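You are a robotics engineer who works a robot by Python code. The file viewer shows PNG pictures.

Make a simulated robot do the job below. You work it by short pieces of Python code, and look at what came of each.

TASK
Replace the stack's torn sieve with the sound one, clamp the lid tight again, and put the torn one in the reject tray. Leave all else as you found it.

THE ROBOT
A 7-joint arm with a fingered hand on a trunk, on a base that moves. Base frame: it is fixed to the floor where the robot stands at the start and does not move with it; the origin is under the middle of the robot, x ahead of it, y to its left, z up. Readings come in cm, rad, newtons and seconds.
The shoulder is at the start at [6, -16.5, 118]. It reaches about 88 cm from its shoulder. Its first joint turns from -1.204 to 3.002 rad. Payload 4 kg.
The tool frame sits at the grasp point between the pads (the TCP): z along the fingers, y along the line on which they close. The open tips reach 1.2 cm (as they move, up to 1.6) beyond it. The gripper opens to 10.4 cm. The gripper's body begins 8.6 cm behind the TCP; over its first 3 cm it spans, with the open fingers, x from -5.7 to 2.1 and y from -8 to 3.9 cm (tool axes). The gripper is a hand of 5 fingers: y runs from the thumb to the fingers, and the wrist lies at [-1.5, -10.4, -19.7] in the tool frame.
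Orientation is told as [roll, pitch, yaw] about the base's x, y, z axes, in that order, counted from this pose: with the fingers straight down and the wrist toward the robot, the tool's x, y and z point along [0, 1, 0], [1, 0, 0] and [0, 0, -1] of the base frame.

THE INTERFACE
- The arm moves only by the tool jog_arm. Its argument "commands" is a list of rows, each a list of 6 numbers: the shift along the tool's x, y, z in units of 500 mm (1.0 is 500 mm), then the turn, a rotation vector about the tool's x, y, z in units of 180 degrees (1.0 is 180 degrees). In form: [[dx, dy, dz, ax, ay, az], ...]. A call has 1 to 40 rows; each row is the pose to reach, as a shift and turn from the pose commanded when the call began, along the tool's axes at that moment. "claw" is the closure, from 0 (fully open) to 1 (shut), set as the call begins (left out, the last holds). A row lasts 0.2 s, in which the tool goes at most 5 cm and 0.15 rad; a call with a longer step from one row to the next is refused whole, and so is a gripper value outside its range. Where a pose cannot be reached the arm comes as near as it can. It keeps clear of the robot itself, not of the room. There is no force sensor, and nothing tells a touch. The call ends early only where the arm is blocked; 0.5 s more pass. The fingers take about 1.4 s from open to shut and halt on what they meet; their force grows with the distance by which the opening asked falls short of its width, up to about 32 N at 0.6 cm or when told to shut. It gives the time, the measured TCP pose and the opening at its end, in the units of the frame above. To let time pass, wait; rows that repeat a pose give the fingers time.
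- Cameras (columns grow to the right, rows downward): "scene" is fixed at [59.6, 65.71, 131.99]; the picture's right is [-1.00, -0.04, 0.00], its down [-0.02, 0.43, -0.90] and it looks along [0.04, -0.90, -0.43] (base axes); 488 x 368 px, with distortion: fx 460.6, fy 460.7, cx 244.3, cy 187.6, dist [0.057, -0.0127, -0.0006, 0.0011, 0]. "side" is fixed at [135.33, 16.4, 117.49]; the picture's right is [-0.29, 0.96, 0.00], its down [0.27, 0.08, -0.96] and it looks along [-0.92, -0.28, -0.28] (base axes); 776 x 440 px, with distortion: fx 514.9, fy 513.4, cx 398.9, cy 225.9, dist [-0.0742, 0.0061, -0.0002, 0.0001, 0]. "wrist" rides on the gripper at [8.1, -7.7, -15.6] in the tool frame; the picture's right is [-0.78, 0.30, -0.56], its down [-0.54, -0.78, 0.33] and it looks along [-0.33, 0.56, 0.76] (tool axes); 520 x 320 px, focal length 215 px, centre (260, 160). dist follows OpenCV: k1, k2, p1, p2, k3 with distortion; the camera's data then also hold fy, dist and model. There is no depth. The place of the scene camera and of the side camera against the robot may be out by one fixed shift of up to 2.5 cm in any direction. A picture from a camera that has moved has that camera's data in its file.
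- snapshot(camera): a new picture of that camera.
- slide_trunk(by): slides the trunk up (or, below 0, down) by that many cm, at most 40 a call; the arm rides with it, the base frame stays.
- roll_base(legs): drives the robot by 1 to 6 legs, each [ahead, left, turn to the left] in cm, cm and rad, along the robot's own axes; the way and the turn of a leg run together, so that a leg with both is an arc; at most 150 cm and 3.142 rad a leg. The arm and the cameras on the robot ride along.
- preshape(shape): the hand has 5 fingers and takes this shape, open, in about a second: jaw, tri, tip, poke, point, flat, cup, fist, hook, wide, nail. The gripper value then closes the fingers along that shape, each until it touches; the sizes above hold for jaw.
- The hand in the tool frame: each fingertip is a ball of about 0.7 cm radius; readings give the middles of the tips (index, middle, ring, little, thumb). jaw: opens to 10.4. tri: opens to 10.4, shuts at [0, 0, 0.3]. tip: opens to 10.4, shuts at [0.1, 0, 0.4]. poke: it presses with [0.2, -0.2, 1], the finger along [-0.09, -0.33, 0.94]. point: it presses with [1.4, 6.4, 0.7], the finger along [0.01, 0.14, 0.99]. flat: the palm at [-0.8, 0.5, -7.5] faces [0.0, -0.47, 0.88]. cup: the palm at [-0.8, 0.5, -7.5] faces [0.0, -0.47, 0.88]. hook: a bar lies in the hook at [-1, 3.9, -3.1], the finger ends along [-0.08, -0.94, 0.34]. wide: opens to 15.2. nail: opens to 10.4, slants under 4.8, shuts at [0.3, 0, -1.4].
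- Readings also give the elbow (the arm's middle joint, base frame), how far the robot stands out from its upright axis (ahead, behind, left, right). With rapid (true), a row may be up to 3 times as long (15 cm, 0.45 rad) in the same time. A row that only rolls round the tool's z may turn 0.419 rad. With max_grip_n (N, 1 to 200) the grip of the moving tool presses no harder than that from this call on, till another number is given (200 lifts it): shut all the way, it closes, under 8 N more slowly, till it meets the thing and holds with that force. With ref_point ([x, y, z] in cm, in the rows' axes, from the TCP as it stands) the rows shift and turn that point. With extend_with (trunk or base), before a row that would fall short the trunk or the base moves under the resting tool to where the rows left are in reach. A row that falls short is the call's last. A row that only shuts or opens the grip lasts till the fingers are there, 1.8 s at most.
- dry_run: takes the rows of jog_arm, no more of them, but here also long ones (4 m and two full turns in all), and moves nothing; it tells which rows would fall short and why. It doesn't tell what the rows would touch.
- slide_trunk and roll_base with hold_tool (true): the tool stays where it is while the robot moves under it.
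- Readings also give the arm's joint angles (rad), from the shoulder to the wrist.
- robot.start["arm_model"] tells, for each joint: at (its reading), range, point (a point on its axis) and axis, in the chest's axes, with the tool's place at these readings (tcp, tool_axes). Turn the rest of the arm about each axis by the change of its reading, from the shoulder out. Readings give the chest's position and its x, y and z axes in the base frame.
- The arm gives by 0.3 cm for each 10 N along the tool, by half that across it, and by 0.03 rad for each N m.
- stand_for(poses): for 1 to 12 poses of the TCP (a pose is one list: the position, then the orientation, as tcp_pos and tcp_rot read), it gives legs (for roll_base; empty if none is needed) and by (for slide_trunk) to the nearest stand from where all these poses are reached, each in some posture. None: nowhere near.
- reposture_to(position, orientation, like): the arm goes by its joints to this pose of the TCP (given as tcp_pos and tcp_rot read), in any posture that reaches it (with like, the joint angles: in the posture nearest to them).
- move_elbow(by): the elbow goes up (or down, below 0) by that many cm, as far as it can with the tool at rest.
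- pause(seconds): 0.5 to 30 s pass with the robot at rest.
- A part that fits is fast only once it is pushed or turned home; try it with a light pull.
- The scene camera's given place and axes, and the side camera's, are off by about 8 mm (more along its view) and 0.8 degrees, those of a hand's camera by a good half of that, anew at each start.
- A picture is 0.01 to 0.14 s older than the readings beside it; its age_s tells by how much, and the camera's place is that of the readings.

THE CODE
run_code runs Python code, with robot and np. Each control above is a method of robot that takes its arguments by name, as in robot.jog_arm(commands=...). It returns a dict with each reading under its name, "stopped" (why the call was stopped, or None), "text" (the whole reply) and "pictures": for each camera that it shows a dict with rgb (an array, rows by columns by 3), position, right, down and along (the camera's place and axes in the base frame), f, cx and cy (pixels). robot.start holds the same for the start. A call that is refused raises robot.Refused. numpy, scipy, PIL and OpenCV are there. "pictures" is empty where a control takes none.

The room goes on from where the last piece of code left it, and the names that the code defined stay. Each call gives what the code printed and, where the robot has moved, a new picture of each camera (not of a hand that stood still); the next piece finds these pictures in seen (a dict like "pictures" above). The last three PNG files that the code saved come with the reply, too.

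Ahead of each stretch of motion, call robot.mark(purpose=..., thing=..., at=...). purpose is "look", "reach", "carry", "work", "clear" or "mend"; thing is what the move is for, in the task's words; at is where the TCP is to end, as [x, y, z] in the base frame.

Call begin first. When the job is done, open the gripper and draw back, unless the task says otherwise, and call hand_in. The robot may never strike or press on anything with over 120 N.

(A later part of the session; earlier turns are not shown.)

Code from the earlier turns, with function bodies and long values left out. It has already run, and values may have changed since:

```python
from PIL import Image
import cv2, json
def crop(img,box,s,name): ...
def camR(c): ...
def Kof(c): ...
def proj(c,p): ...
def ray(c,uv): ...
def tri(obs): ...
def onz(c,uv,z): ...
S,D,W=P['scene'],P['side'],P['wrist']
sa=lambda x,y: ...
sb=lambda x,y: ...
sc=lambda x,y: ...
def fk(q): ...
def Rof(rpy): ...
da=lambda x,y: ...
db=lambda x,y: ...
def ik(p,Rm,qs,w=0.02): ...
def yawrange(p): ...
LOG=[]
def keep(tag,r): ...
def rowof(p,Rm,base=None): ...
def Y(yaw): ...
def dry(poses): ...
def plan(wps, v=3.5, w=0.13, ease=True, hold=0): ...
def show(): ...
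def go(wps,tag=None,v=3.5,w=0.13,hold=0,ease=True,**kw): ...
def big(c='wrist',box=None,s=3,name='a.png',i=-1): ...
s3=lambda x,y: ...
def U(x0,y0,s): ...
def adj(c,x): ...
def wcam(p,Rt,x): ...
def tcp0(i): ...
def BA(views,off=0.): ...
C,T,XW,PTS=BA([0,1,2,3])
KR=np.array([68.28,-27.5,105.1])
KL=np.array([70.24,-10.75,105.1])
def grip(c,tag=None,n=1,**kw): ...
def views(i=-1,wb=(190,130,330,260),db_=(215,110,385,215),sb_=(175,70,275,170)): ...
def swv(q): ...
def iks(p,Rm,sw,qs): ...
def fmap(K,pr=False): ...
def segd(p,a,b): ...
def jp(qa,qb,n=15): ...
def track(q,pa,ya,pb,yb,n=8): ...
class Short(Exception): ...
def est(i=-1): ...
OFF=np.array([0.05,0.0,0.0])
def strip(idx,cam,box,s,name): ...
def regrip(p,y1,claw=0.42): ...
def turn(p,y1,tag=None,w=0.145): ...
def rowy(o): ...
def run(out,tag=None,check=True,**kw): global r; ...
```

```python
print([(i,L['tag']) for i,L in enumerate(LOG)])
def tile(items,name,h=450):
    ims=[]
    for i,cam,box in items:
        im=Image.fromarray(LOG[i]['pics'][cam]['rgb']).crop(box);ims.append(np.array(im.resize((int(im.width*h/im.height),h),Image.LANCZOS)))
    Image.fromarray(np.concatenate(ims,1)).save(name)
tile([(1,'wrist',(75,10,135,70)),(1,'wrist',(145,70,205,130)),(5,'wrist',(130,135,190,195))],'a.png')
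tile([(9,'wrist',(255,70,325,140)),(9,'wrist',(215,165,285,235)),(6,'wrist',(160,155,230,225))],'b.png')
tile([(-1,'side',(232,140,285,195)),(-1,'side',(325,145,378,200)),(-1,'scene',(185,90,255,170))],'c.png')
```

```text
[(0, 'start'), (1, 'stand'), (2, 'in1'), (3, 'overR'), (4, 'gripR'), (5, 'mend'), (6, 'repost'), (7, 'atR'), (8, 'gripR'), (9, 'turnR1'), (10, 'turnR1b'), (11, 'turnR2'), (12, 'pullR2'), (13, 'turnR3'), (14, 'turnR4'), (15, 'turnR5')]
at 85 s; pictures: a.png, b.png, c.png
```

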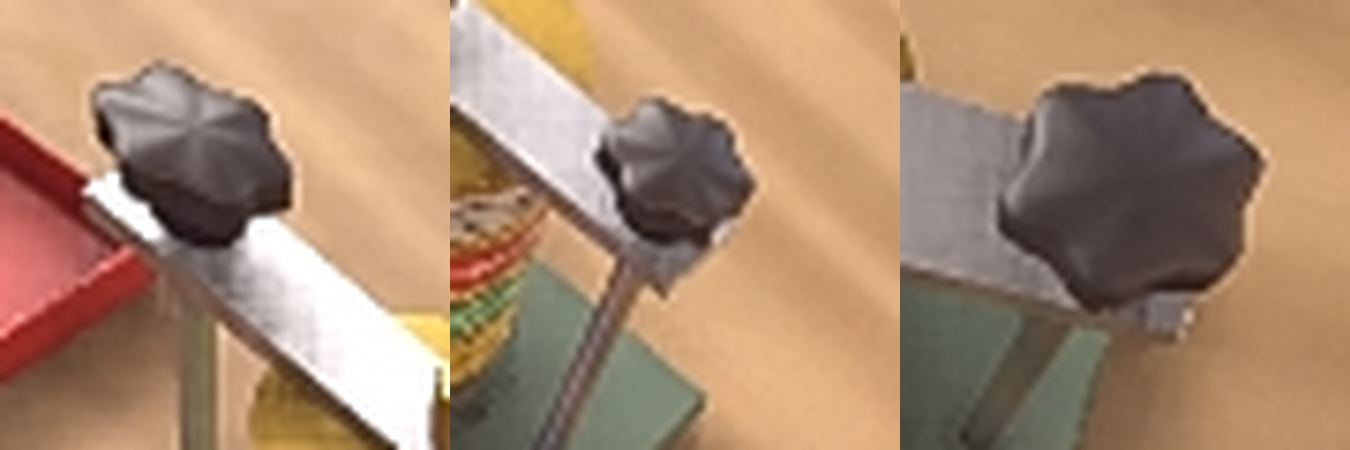

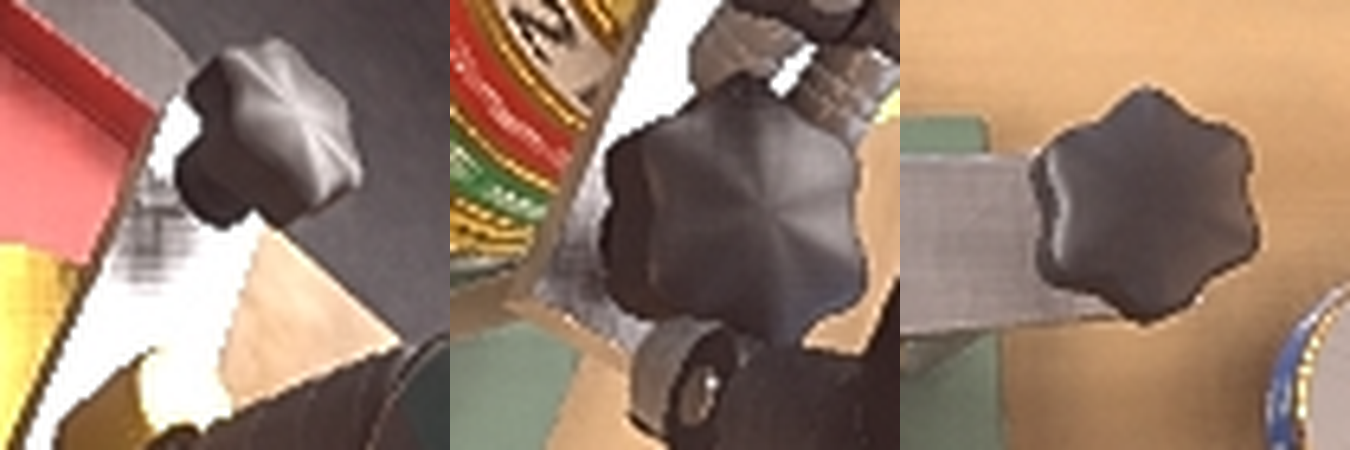

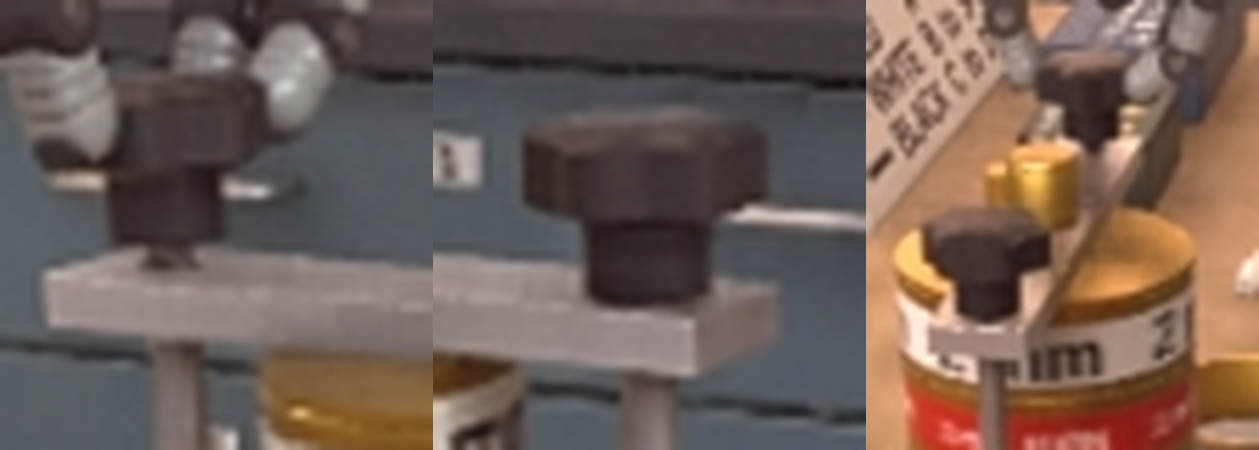

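```python
regrip(KR-OFF+[0,0,.65],3.05-4.189)
turn(KR-OFF+[0,0,1.3],3.05,'turnR6')
strip([0,-2,-1],'side',(232,140,276,185),11,'a.png');big('wrist',(190,130,330,260),7,'b.png')
```

```text
t 89.6 tcp [68.24, -27.67, 105.81] [0.0, 0.001, -1.138] err [ 0.01 -0.17  0.06] [0.001 0.    0.001] grip 5.99 stopped None
   tips [[0.85, 3.67, 0.41], [-0.77, 3.85, 0.45], [-2.46, -0.69, -5.63], [-3.71, -0.77, -6.15], [0.08, -3.74, 0.29]] q [1.3, 0.934, -1.599, 1.859, 0.784, -1.714, 2.098] chest [15.55, -0.48, 138.02]
t 91.1 tcp [68.26, -27.67, 105.79] [-0.002, 0.001, -1.136] err [ 0.03 -0.17  0.04] [0.    0.002 0.003] grip 3.26 stopped None
   tips [[0.85, 2.18, 0.4], [-0.93, 2.11, 0.41], [-2.45, -0.71, -5.65], [-3.58, -0.78, -6.32], [0.01, -2.56, 0.28]] q [1.3, 0.934, -1.6, 1.859, 0.784, -1.714, 2.098] chest [15.59, -0.5, 138.02]
t 97.6 tcp [68.11, -27.54, 106.22] [-0.004, 0.0, 3.048] err [-0.12 -0.04 -0.18] [ 0.004 -0.    -0.002] grip 2.49 stopped None
   tips [[0.74, 2.2, 0.43], [-1.08, 2.11, 0.36], [-2.48, -0.41, -6.52], [-3.72, -0.56, -7.14], [-0.25, -2.43, 0.3]] q [1.449, 0.677, -1.724, 1.051, 1.895, -1.899, -2.658] chest [15.71, -0.39, 137.83]
at 98 s; pictures: scene, wrist, side, a.png, b.png
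```

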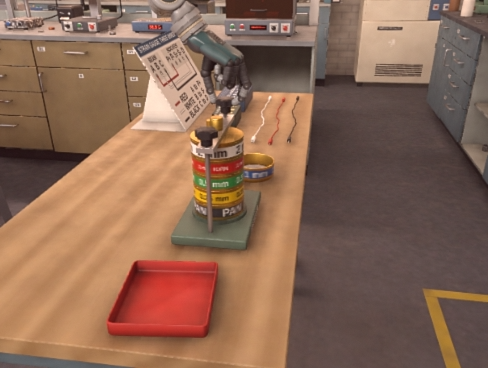

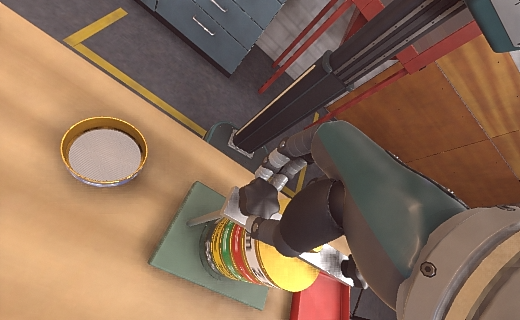

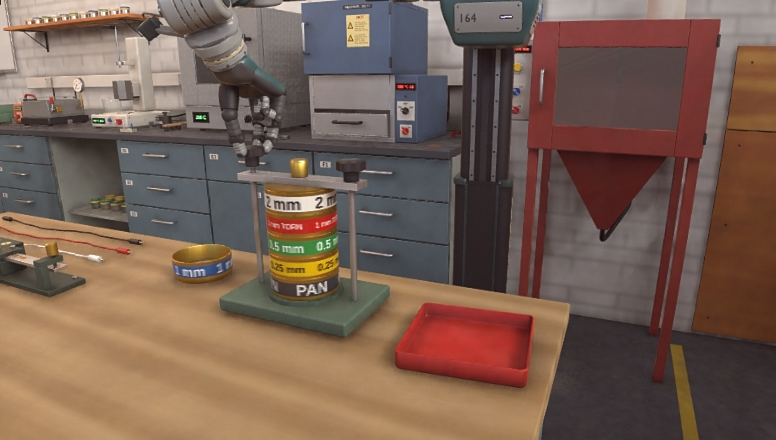

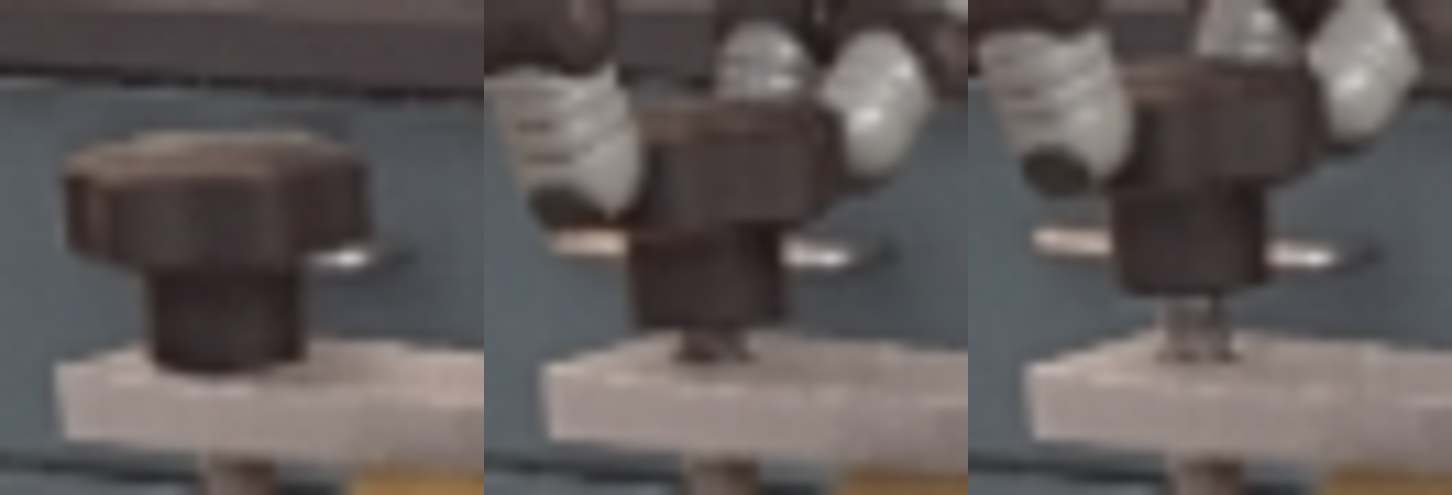

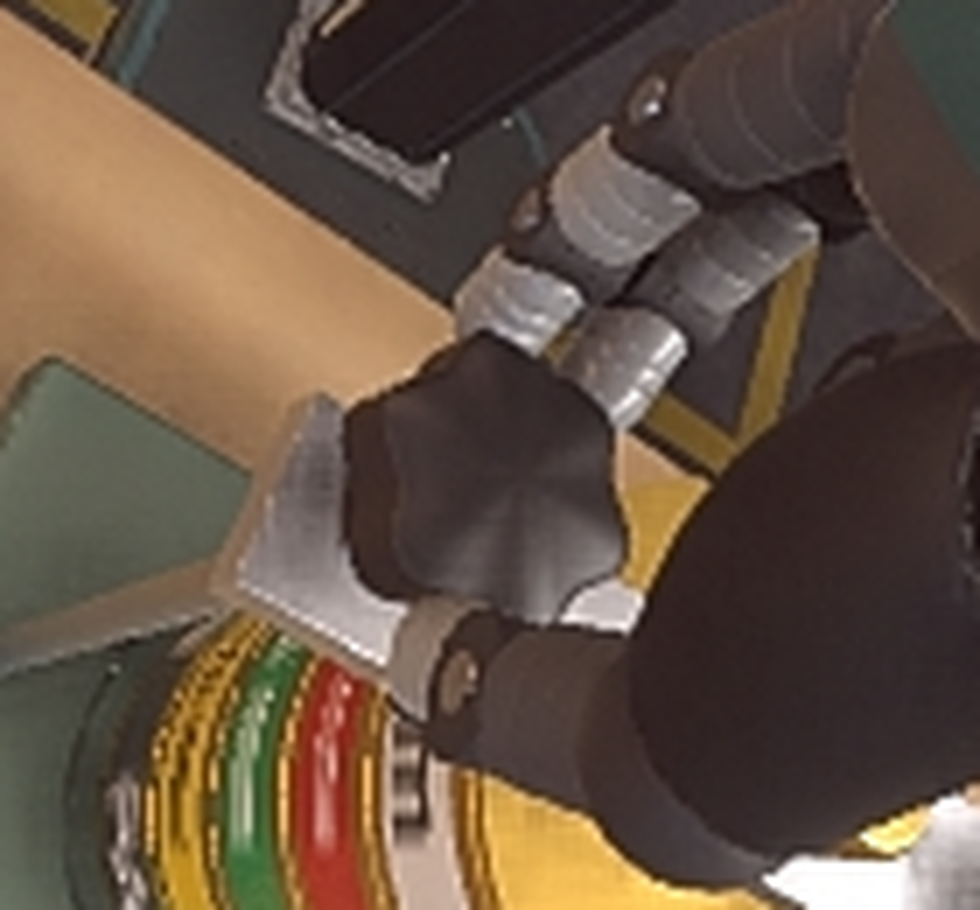

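```python
robot.mark(purpose='carry',thing='right clamp knob: set it on the table',at=[57,-27,84.6])
go([(KR-OFF+[0,0,3.6],3.05)],tag='liftR',v=.7)
strip([0,-2,-1],'side',(232,128,276,185),11,'a.png');big('wrist',(190,130,330,260),7,'b.png');big('scene',(195,70,255,130),12,'c.png')
```

```text
t 99.7 tcp [68.26, -27.44, 108.69] [-0.003, -0.002, 3.048] err [ 0.03  0.06 -0.01] [ 0.003  0.002 -0.002] grip 2.48 stopped None
   tips [[0.74, 2.2, 0.43], [-1.08, 2.11, 0.36], [-2.48, -0.41, -6.52], [-3.72, -0.56, -7.14], [-0.25, -2.43, 0.3]] q [1.48, 0.691, -1.705, 1.079, 1.904, -1.941, -2.632] chest [15.71, -0.39, 137.83]
at 100 s; pictures: scene, wrist, side, a.png, b.png, c.png
```

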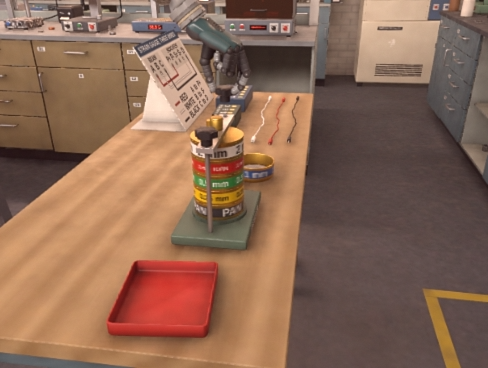

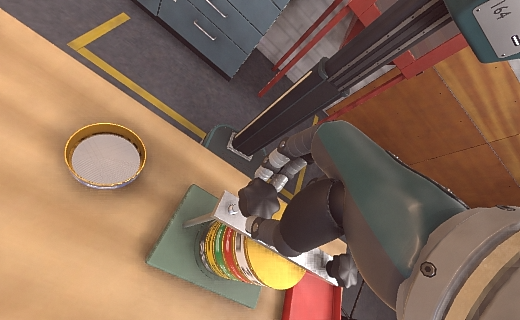

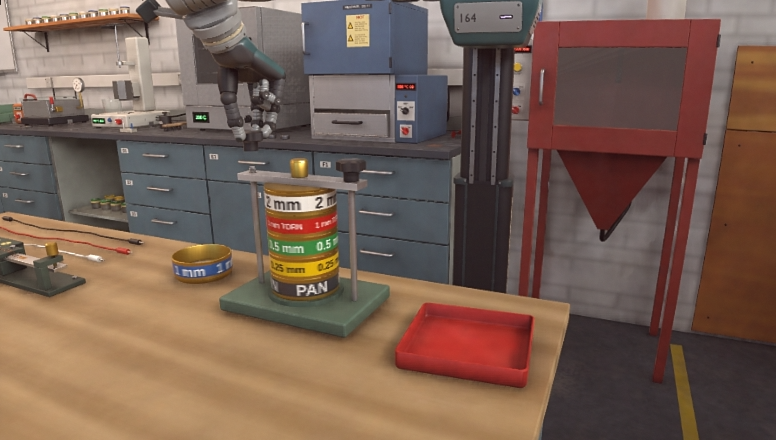

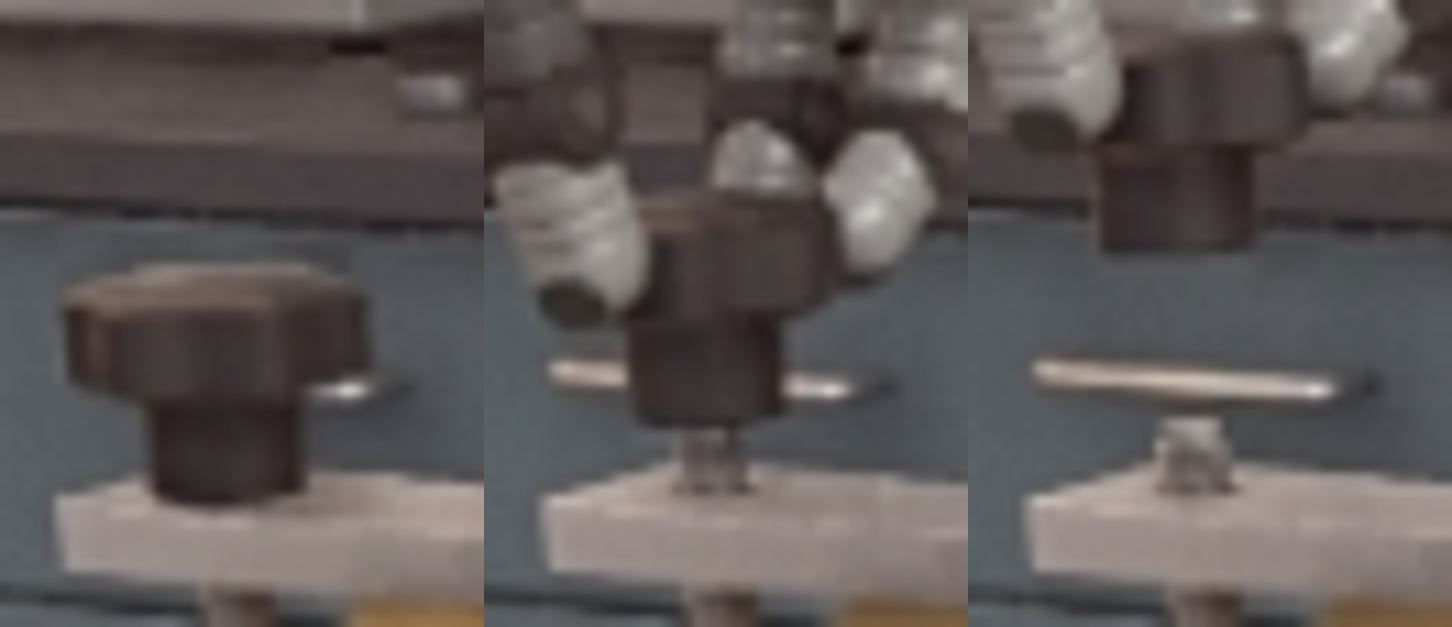

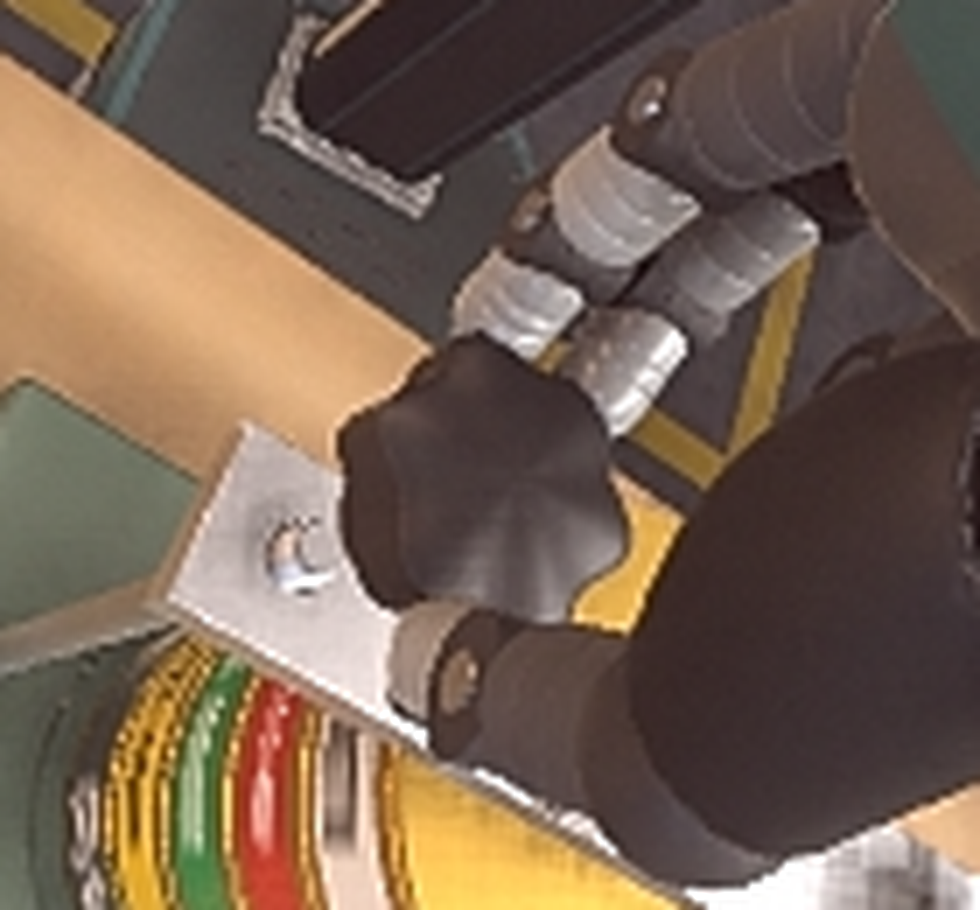

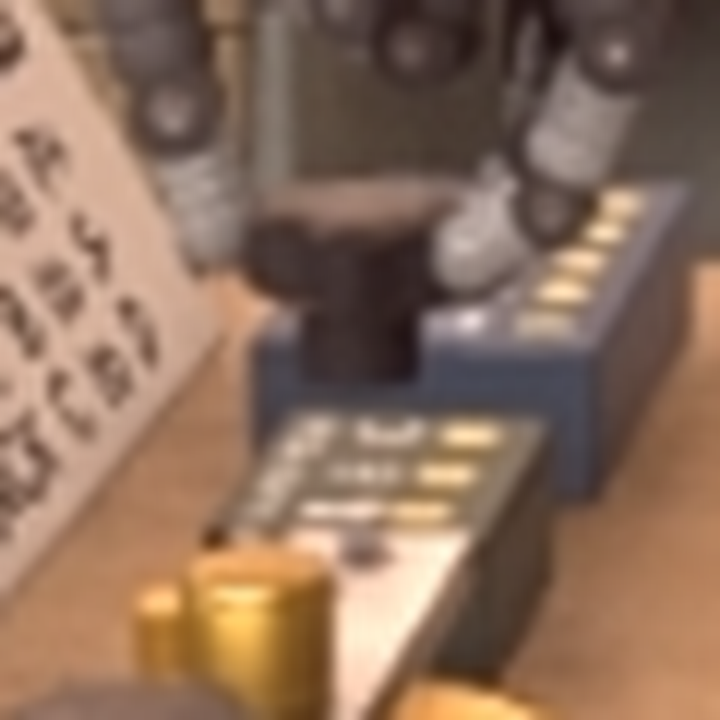

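```python
CS,CD=C['S'],C['D']
for k,o in {'tablecorner':[(CD,da(1137,145)),(CS,db(1030,705))],'basebot':[(CD,sa(878,930)),(CS,sb(130,980))],'basebot2':[(CD,sa(1078,745)),(CS,sb(578,1015))],
 'traybot':[(CD,da(872,642)),(CS,db(150,524))]}.items():
    p,e=tri(o);print(k,p.round(2),e)
# top view maps at z=82.5
def topmap(c,img,z,x0=45,x1=105,y0=-75,y1=25,s=10):
    xs,ys=np.meshgrid(np.arange(x1,x0,-1/s),np.arange(y1,y0,-1/s),indexing='ij')
    uv=proj(c,np.c_[xs.ravel(),ys.ravel(),np.full(xs.size,z)]).reshape(*xs.shape,2).astype(np.float32)
    im=cv2.remap(img,uv[...,0],uv[...,1],cv2.INTER_CUBIC)
    for x in range(50,x1,10):cv2.line(im,(0,(x1-x)*s),(im.shape[1],(x1-x)*s),(255,255,255),1);cv2.putText(im,str(x),(0,(x1-x)*s),0,.5,(255,255,255))
    for y in range(-70,y1,10):cv2.line(im,((y1-y)*s,0),((y1-y)*s,im.shape[0]),(255,255,255),1);cv2.putText(im,str(y),((y1-y)*s,12),0,.5,(255,255,255))
    return im
Image.fromarray(topmap(C[1],LOG[1]['pics']['wrist']['rgb'],82.5)).save('a.png')
Image.fromarray(topmap(CS,S['rgb'],82.5)).save('b.png')
Image.fromarray(topmap(CD,D['rgb'],82.5)).save('c.png')
```

```text
tablecorner [56.75 20.06 82.01] [array([0.3, 0.3]), array([ 0.2, -0.5])]
basebot [77.8  -9.24 82.9 ] [array([0.1, 0.2]), array([ 0.1, -0.1])]
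basebot2 [63.23 -7.65 82.91] [array([0. , 0.1]), array([ 0. , -0.1])]
traybot [82.4  14.78 82.49] [array([0.1, 0.2]), array([ 0.1, -0.2])]
at 100 s; pictures: a.png, b.png, c.png
```

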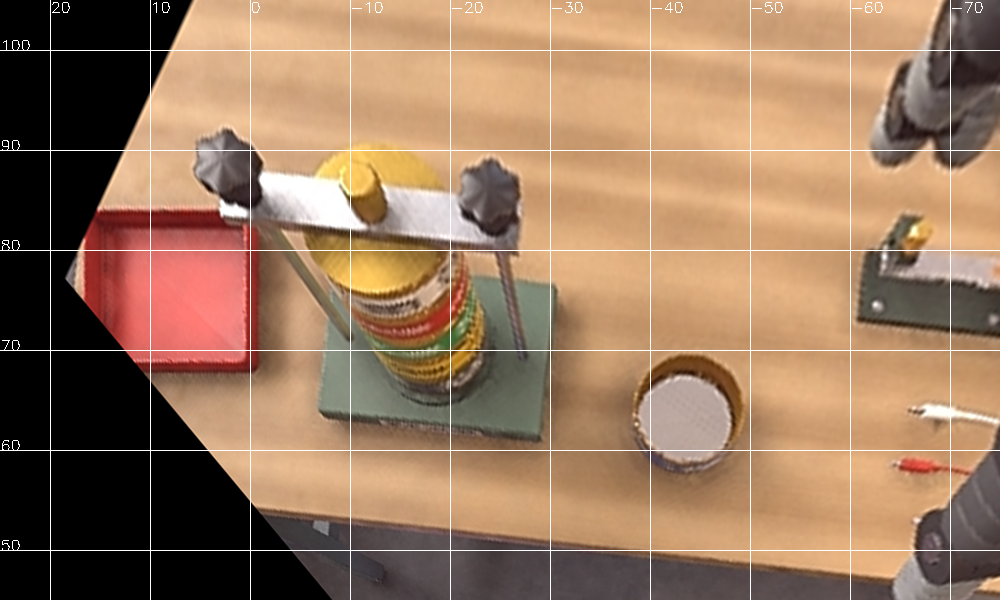

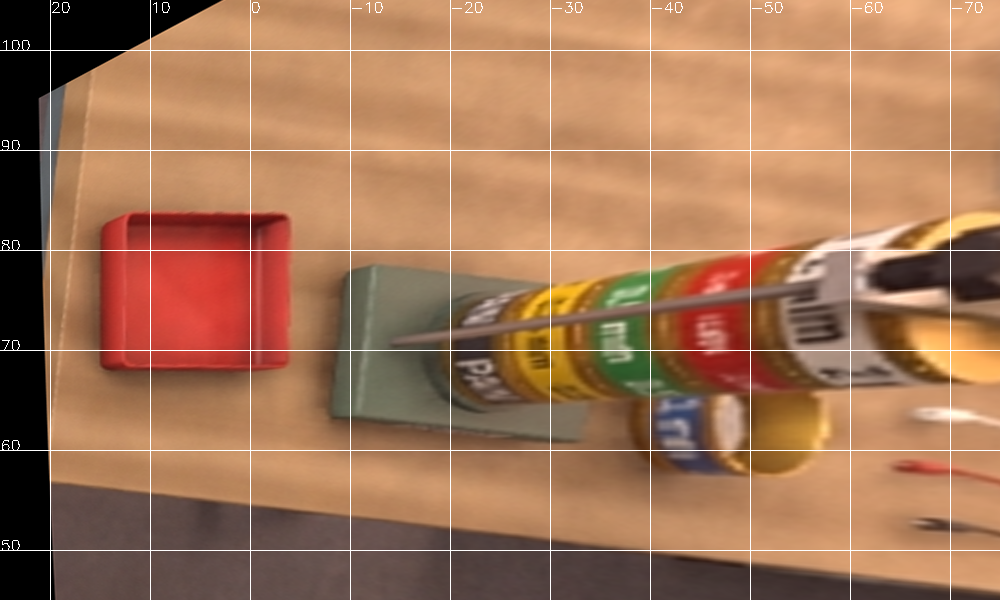

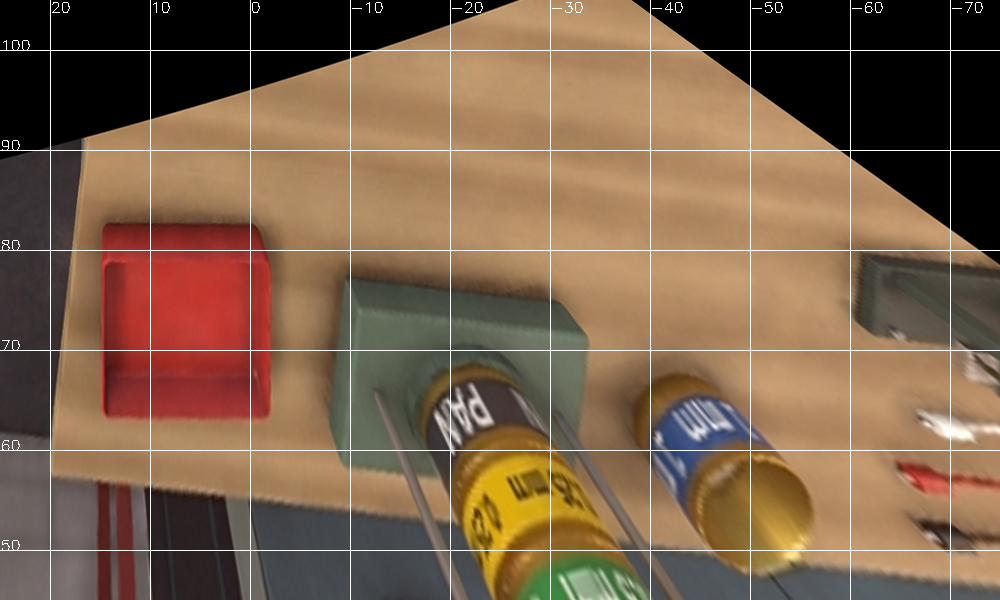

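```python
PR=np.array([56,-33.5,84.7])
robot.mark(purpose='carry',thing='right clamp knob: set it on the table',at=PR.tolist())
go([([64,-30,109.3],2.4),([57.5,-33,105],1.5),([56,-33.5,97],1.0),([56,-33.5,85.4],1.0)],tag='overPR',v=3.5,w=.14)
big('side',(205,225,285,295),12,'a.png');big('scene',(245,145,315,205),14,'b.png');big('wrist',(190,130,330,260),7,'c.png')
print(proj(CD,[56,-33.5,82.3]),proj(CS,[56,-33.5,82.3]))
```

```text
t 104.2 tcp [55.98, -33.43, 85.43] [0.005, -0.003, 1.0] err [-0.02  0.07  0.03] [0.005 0.003 0.   ] grip 2.48 stopped None
   tips [[0.74, 2.2, 0.43], [-1.08, 2.11, 0.36], [-2.48, -0.41, -6.52], [-3.72, -0.56, -7.14], [-0.25, -2.43, 0.3]] q [0.86, 1.244, -1.721, 1.48, 2.464, -0.422, -1.616] chest [15.47, -0.54, 137.91]
[[269.3093045  266.65123592]] [[280.32753752 191.1351147 ]]
at 104 s; pictures: scene, wrist, side, a.png, b.png, c.png
```

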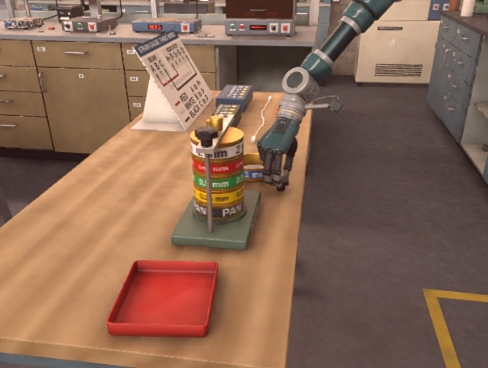

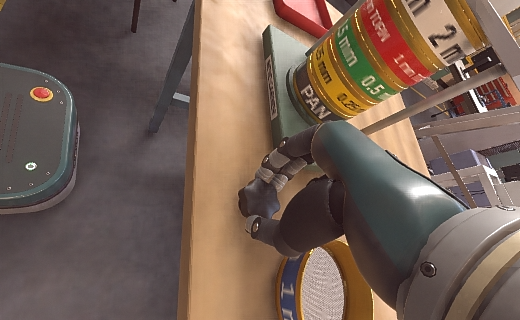

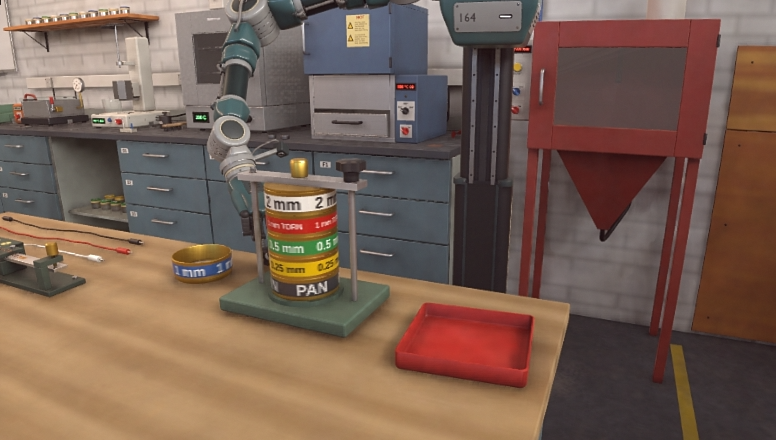

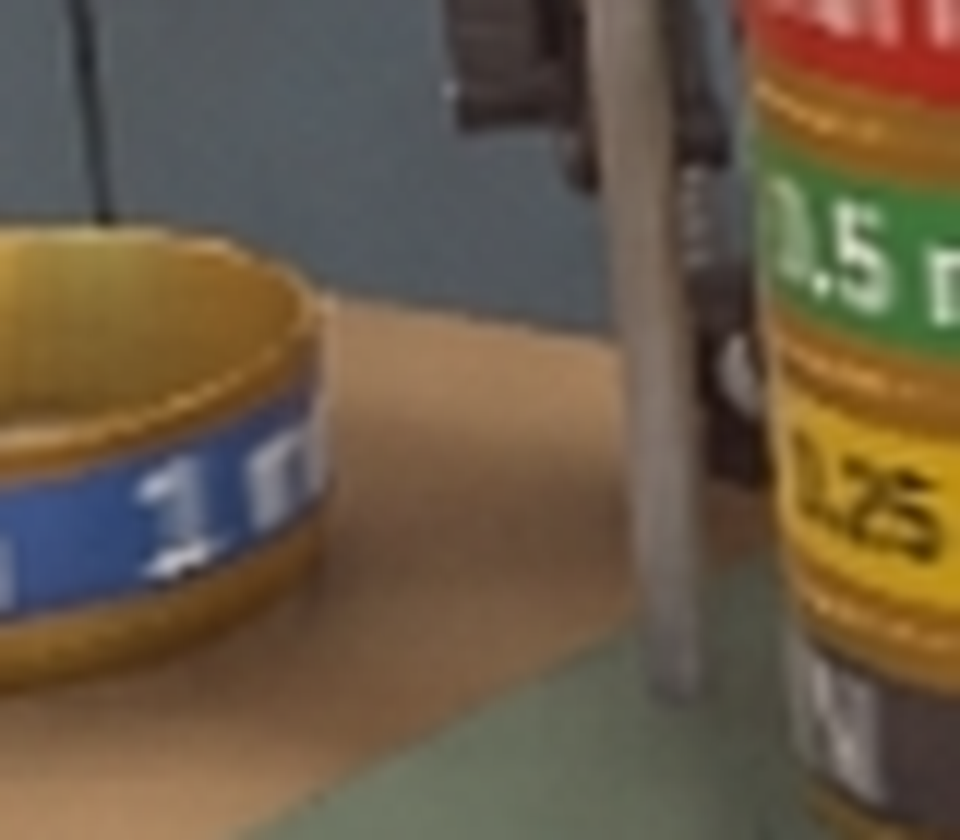

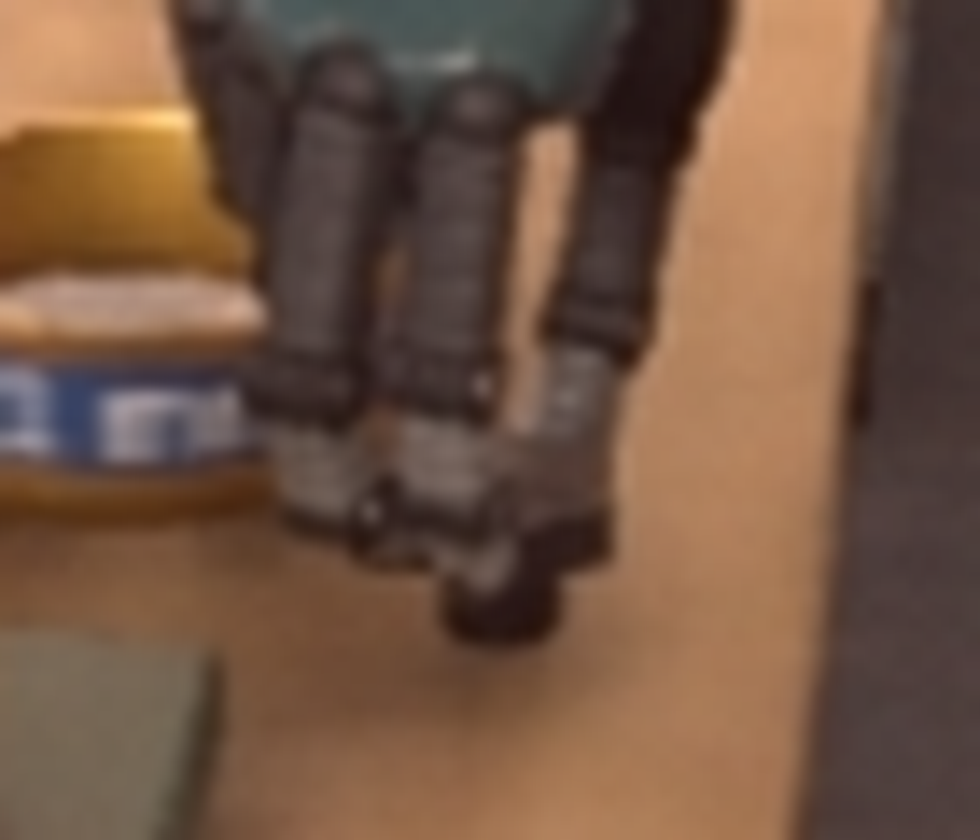

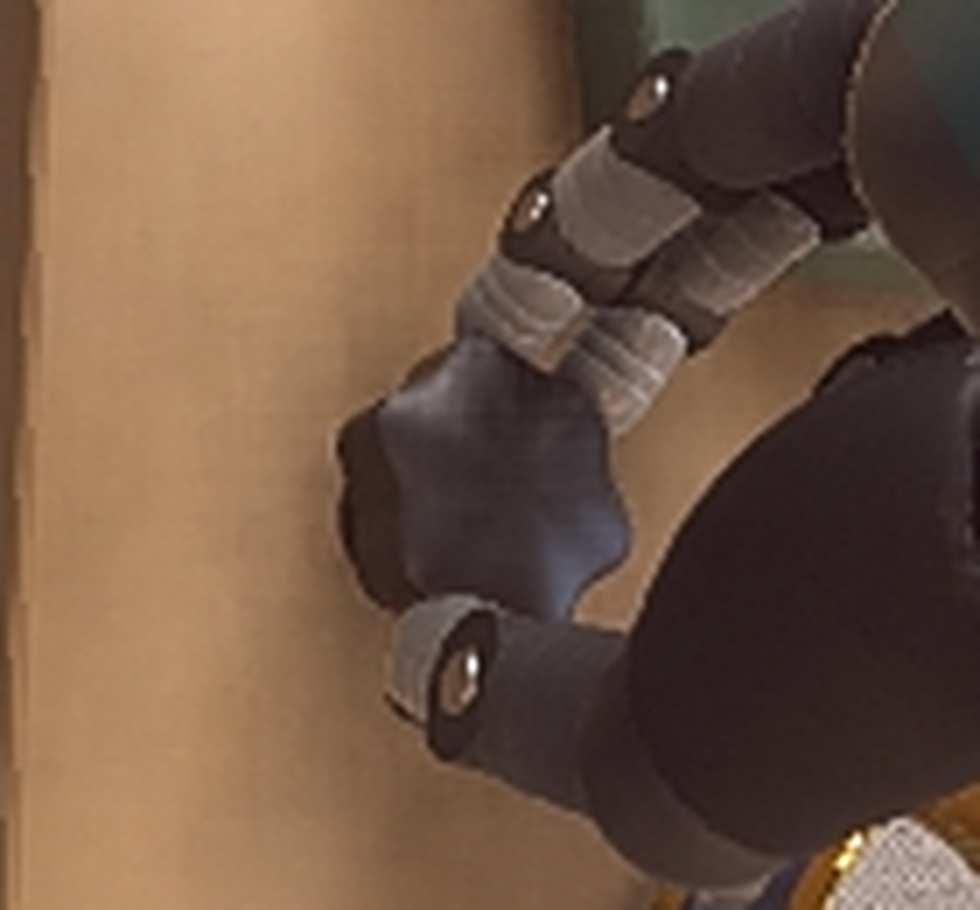

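```python
go([([56,-33.5,84.55],1.0)],tag='downPR',v=.4,ease=False)
c9=est(9)[2];u9=U(255,70,450/70)
for uv in[(222,58),(278,42),(345,103),(360,180),(320,198),(235,125)]:
    p=onz(c9,u9(*uv),105.3);d=p[:2]-KL[:2];print(p.round(2),round(np.degrees(np.arctan2(d[1],d[0]))%60,1))
print(onz(c9,u9(290,120),105.57))
u1=U(75,10,450/60)
for uv in[(92,95),(160,62),(255,105),(290,180),(222,192),(125,150)]:
    p=onz(C[1],u1(*uv),105.3);d=p[:2]-KL[:2];print(p.round(2),round(np.degrees(np.arctan2(d[1],d[0]))%60,1))
strip([-2,-1],'scene',(260,165,300,200),16,'a.png')
```

```text
t 105.2 tcp [55.94, -33.38, 84.67] [0.002, -0.005, 0.999] err [-0.06  0.12  0.12] [ 0.005 -0.001 -0.001] grip 2.49 stopped None
   tips [[0.74, 2.2, 0.43], [-1.08, 2.11, 0.36], [-2.48, -0.41, -6.52], [-3.72, -0.56, -7.14], [-0.25, -2.43, 0.3]] q [0.831, 1.225, -1.696, 1.449, 2.489, -0.428, -1.649] chest [15.4, -0.52, 137.9]
[ 68.23 -10.19 105.3 ] 44.3
[ 69.48  -8.41 105.3 ] 48.1
[ 71.53  -8.53 105.3 ] 59.9
[ 72.28 -10.41 105.3 ] 9.3
[ 71.31 -11.81 105.3 ] 15.1
[ 68.89 -11.69 105.3 ] 34.9
[ 69.99388366 -10.76304679 105.57      ]
[ 69.37  -8.88 105.3 ] 55.1
[ 71.53  -8.98 105.3 ] 54.0
[ 72.28 -10.85 105.3 ] 57.1
[ 70.95 -12.68 105.3 ] 50.2
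[ 69.31 -12.09 105.3 ] 55.1
[ 68.58 -10.24 105.3 ] 42.8
at 105 s; pictures: scene, wrist, side, a.png
```

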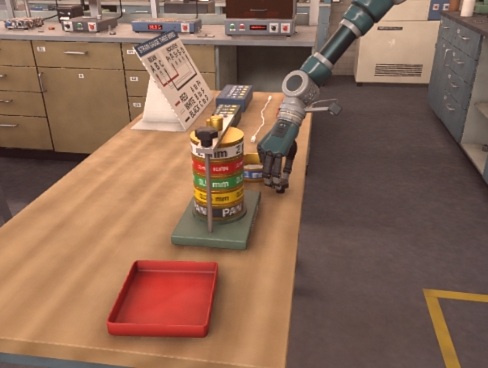

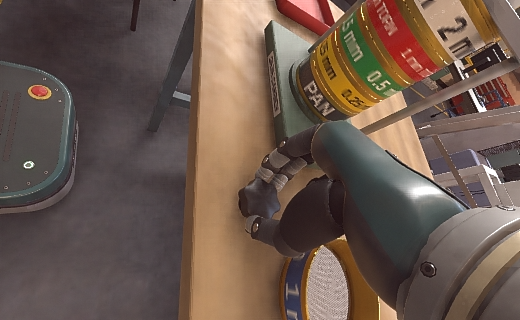

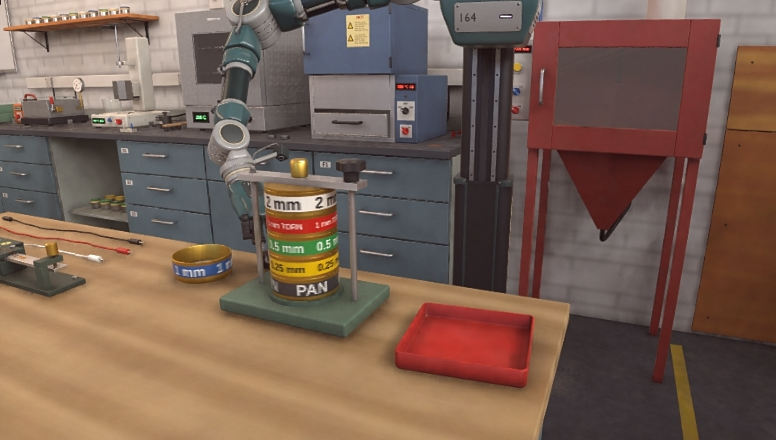

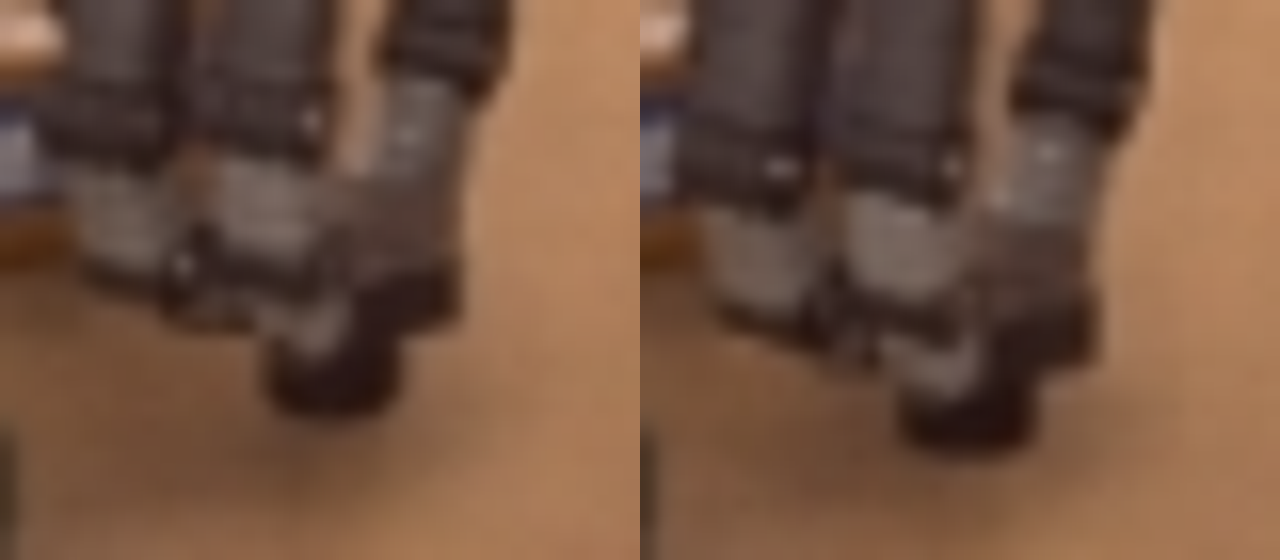

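```python
robot.mark(purpose='clear',thing='right clamp knob',at=[56,-33.5,90])
run([np.r_[56,-33.5,84.55,1.0]]*3+[np.r_[56,-33.5,z,1.0] for z in(85.3,87,90)],tag='relPR',claw=0.38)
big('wrist',(170,130,330,270),6,'a.png')
robot.mark(purpose='reach',thing='left clamp knob',at=KL.tolist())
go([([56.5,-32,102],0.6),([60,-25,110.5],-0.2),([67,-14,111],-1.2),(np.r_[KL[:2],108.6]-OFF,-1.667)],tag='overL',v=4,w=.145)
big('wrist',(170,130,330,270),6,'b.png');big('side',(290,100,400,200),9,'c.png')
print(proj(est()[2],[70.24,-10.75,105.57]),est()[0])
```

```text
t 108.0 tcp [55.91, -33.53, 90.07] [0.004, -0.003, 0.999] err [-0.09 -0.03  0.07] [ 0.005  0.002 -0.001] grip 6.56 stopped None
   tips [[0.8, 4.06, 0.4], [-0.88, 3.9, 0.31], [-2.45, -0.72, -5.53], [-3.68, -0.83, -6.25], [0.0, -4.09, 0.28]] q [1.031, 1.339, -1.817, 1.611, 2.339, -0.445, -1.45] chest [15.5, -0.43, 137.85]
t 112.8 tcp [70.13, -10.66, 108.61] [-0.004, 0.0, -1.667] err [-0.06  0.09  0.01] [ 0.     0.004 -0.   ] grip 6.56 stopped None
   tips [[0.8, 4.06, 0.4], [-0.88, 3.9, 0.31], [-2.45, -0.72, -5.53], [-3.68, -0.83, -6.25], [0.0, -4.09, 0.28]] q [1.532, 0.363, -1.808, 1.468, 1.328, -1.923, 2.763] chest [15.81, -0.21, 138.22]
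[[243.0887996  203.24782907]] [ 70.1984327  -10.64522339 108.63185123]
at 113 s; pictures: scene, wrist, side, a.png, b.png, c.png
```

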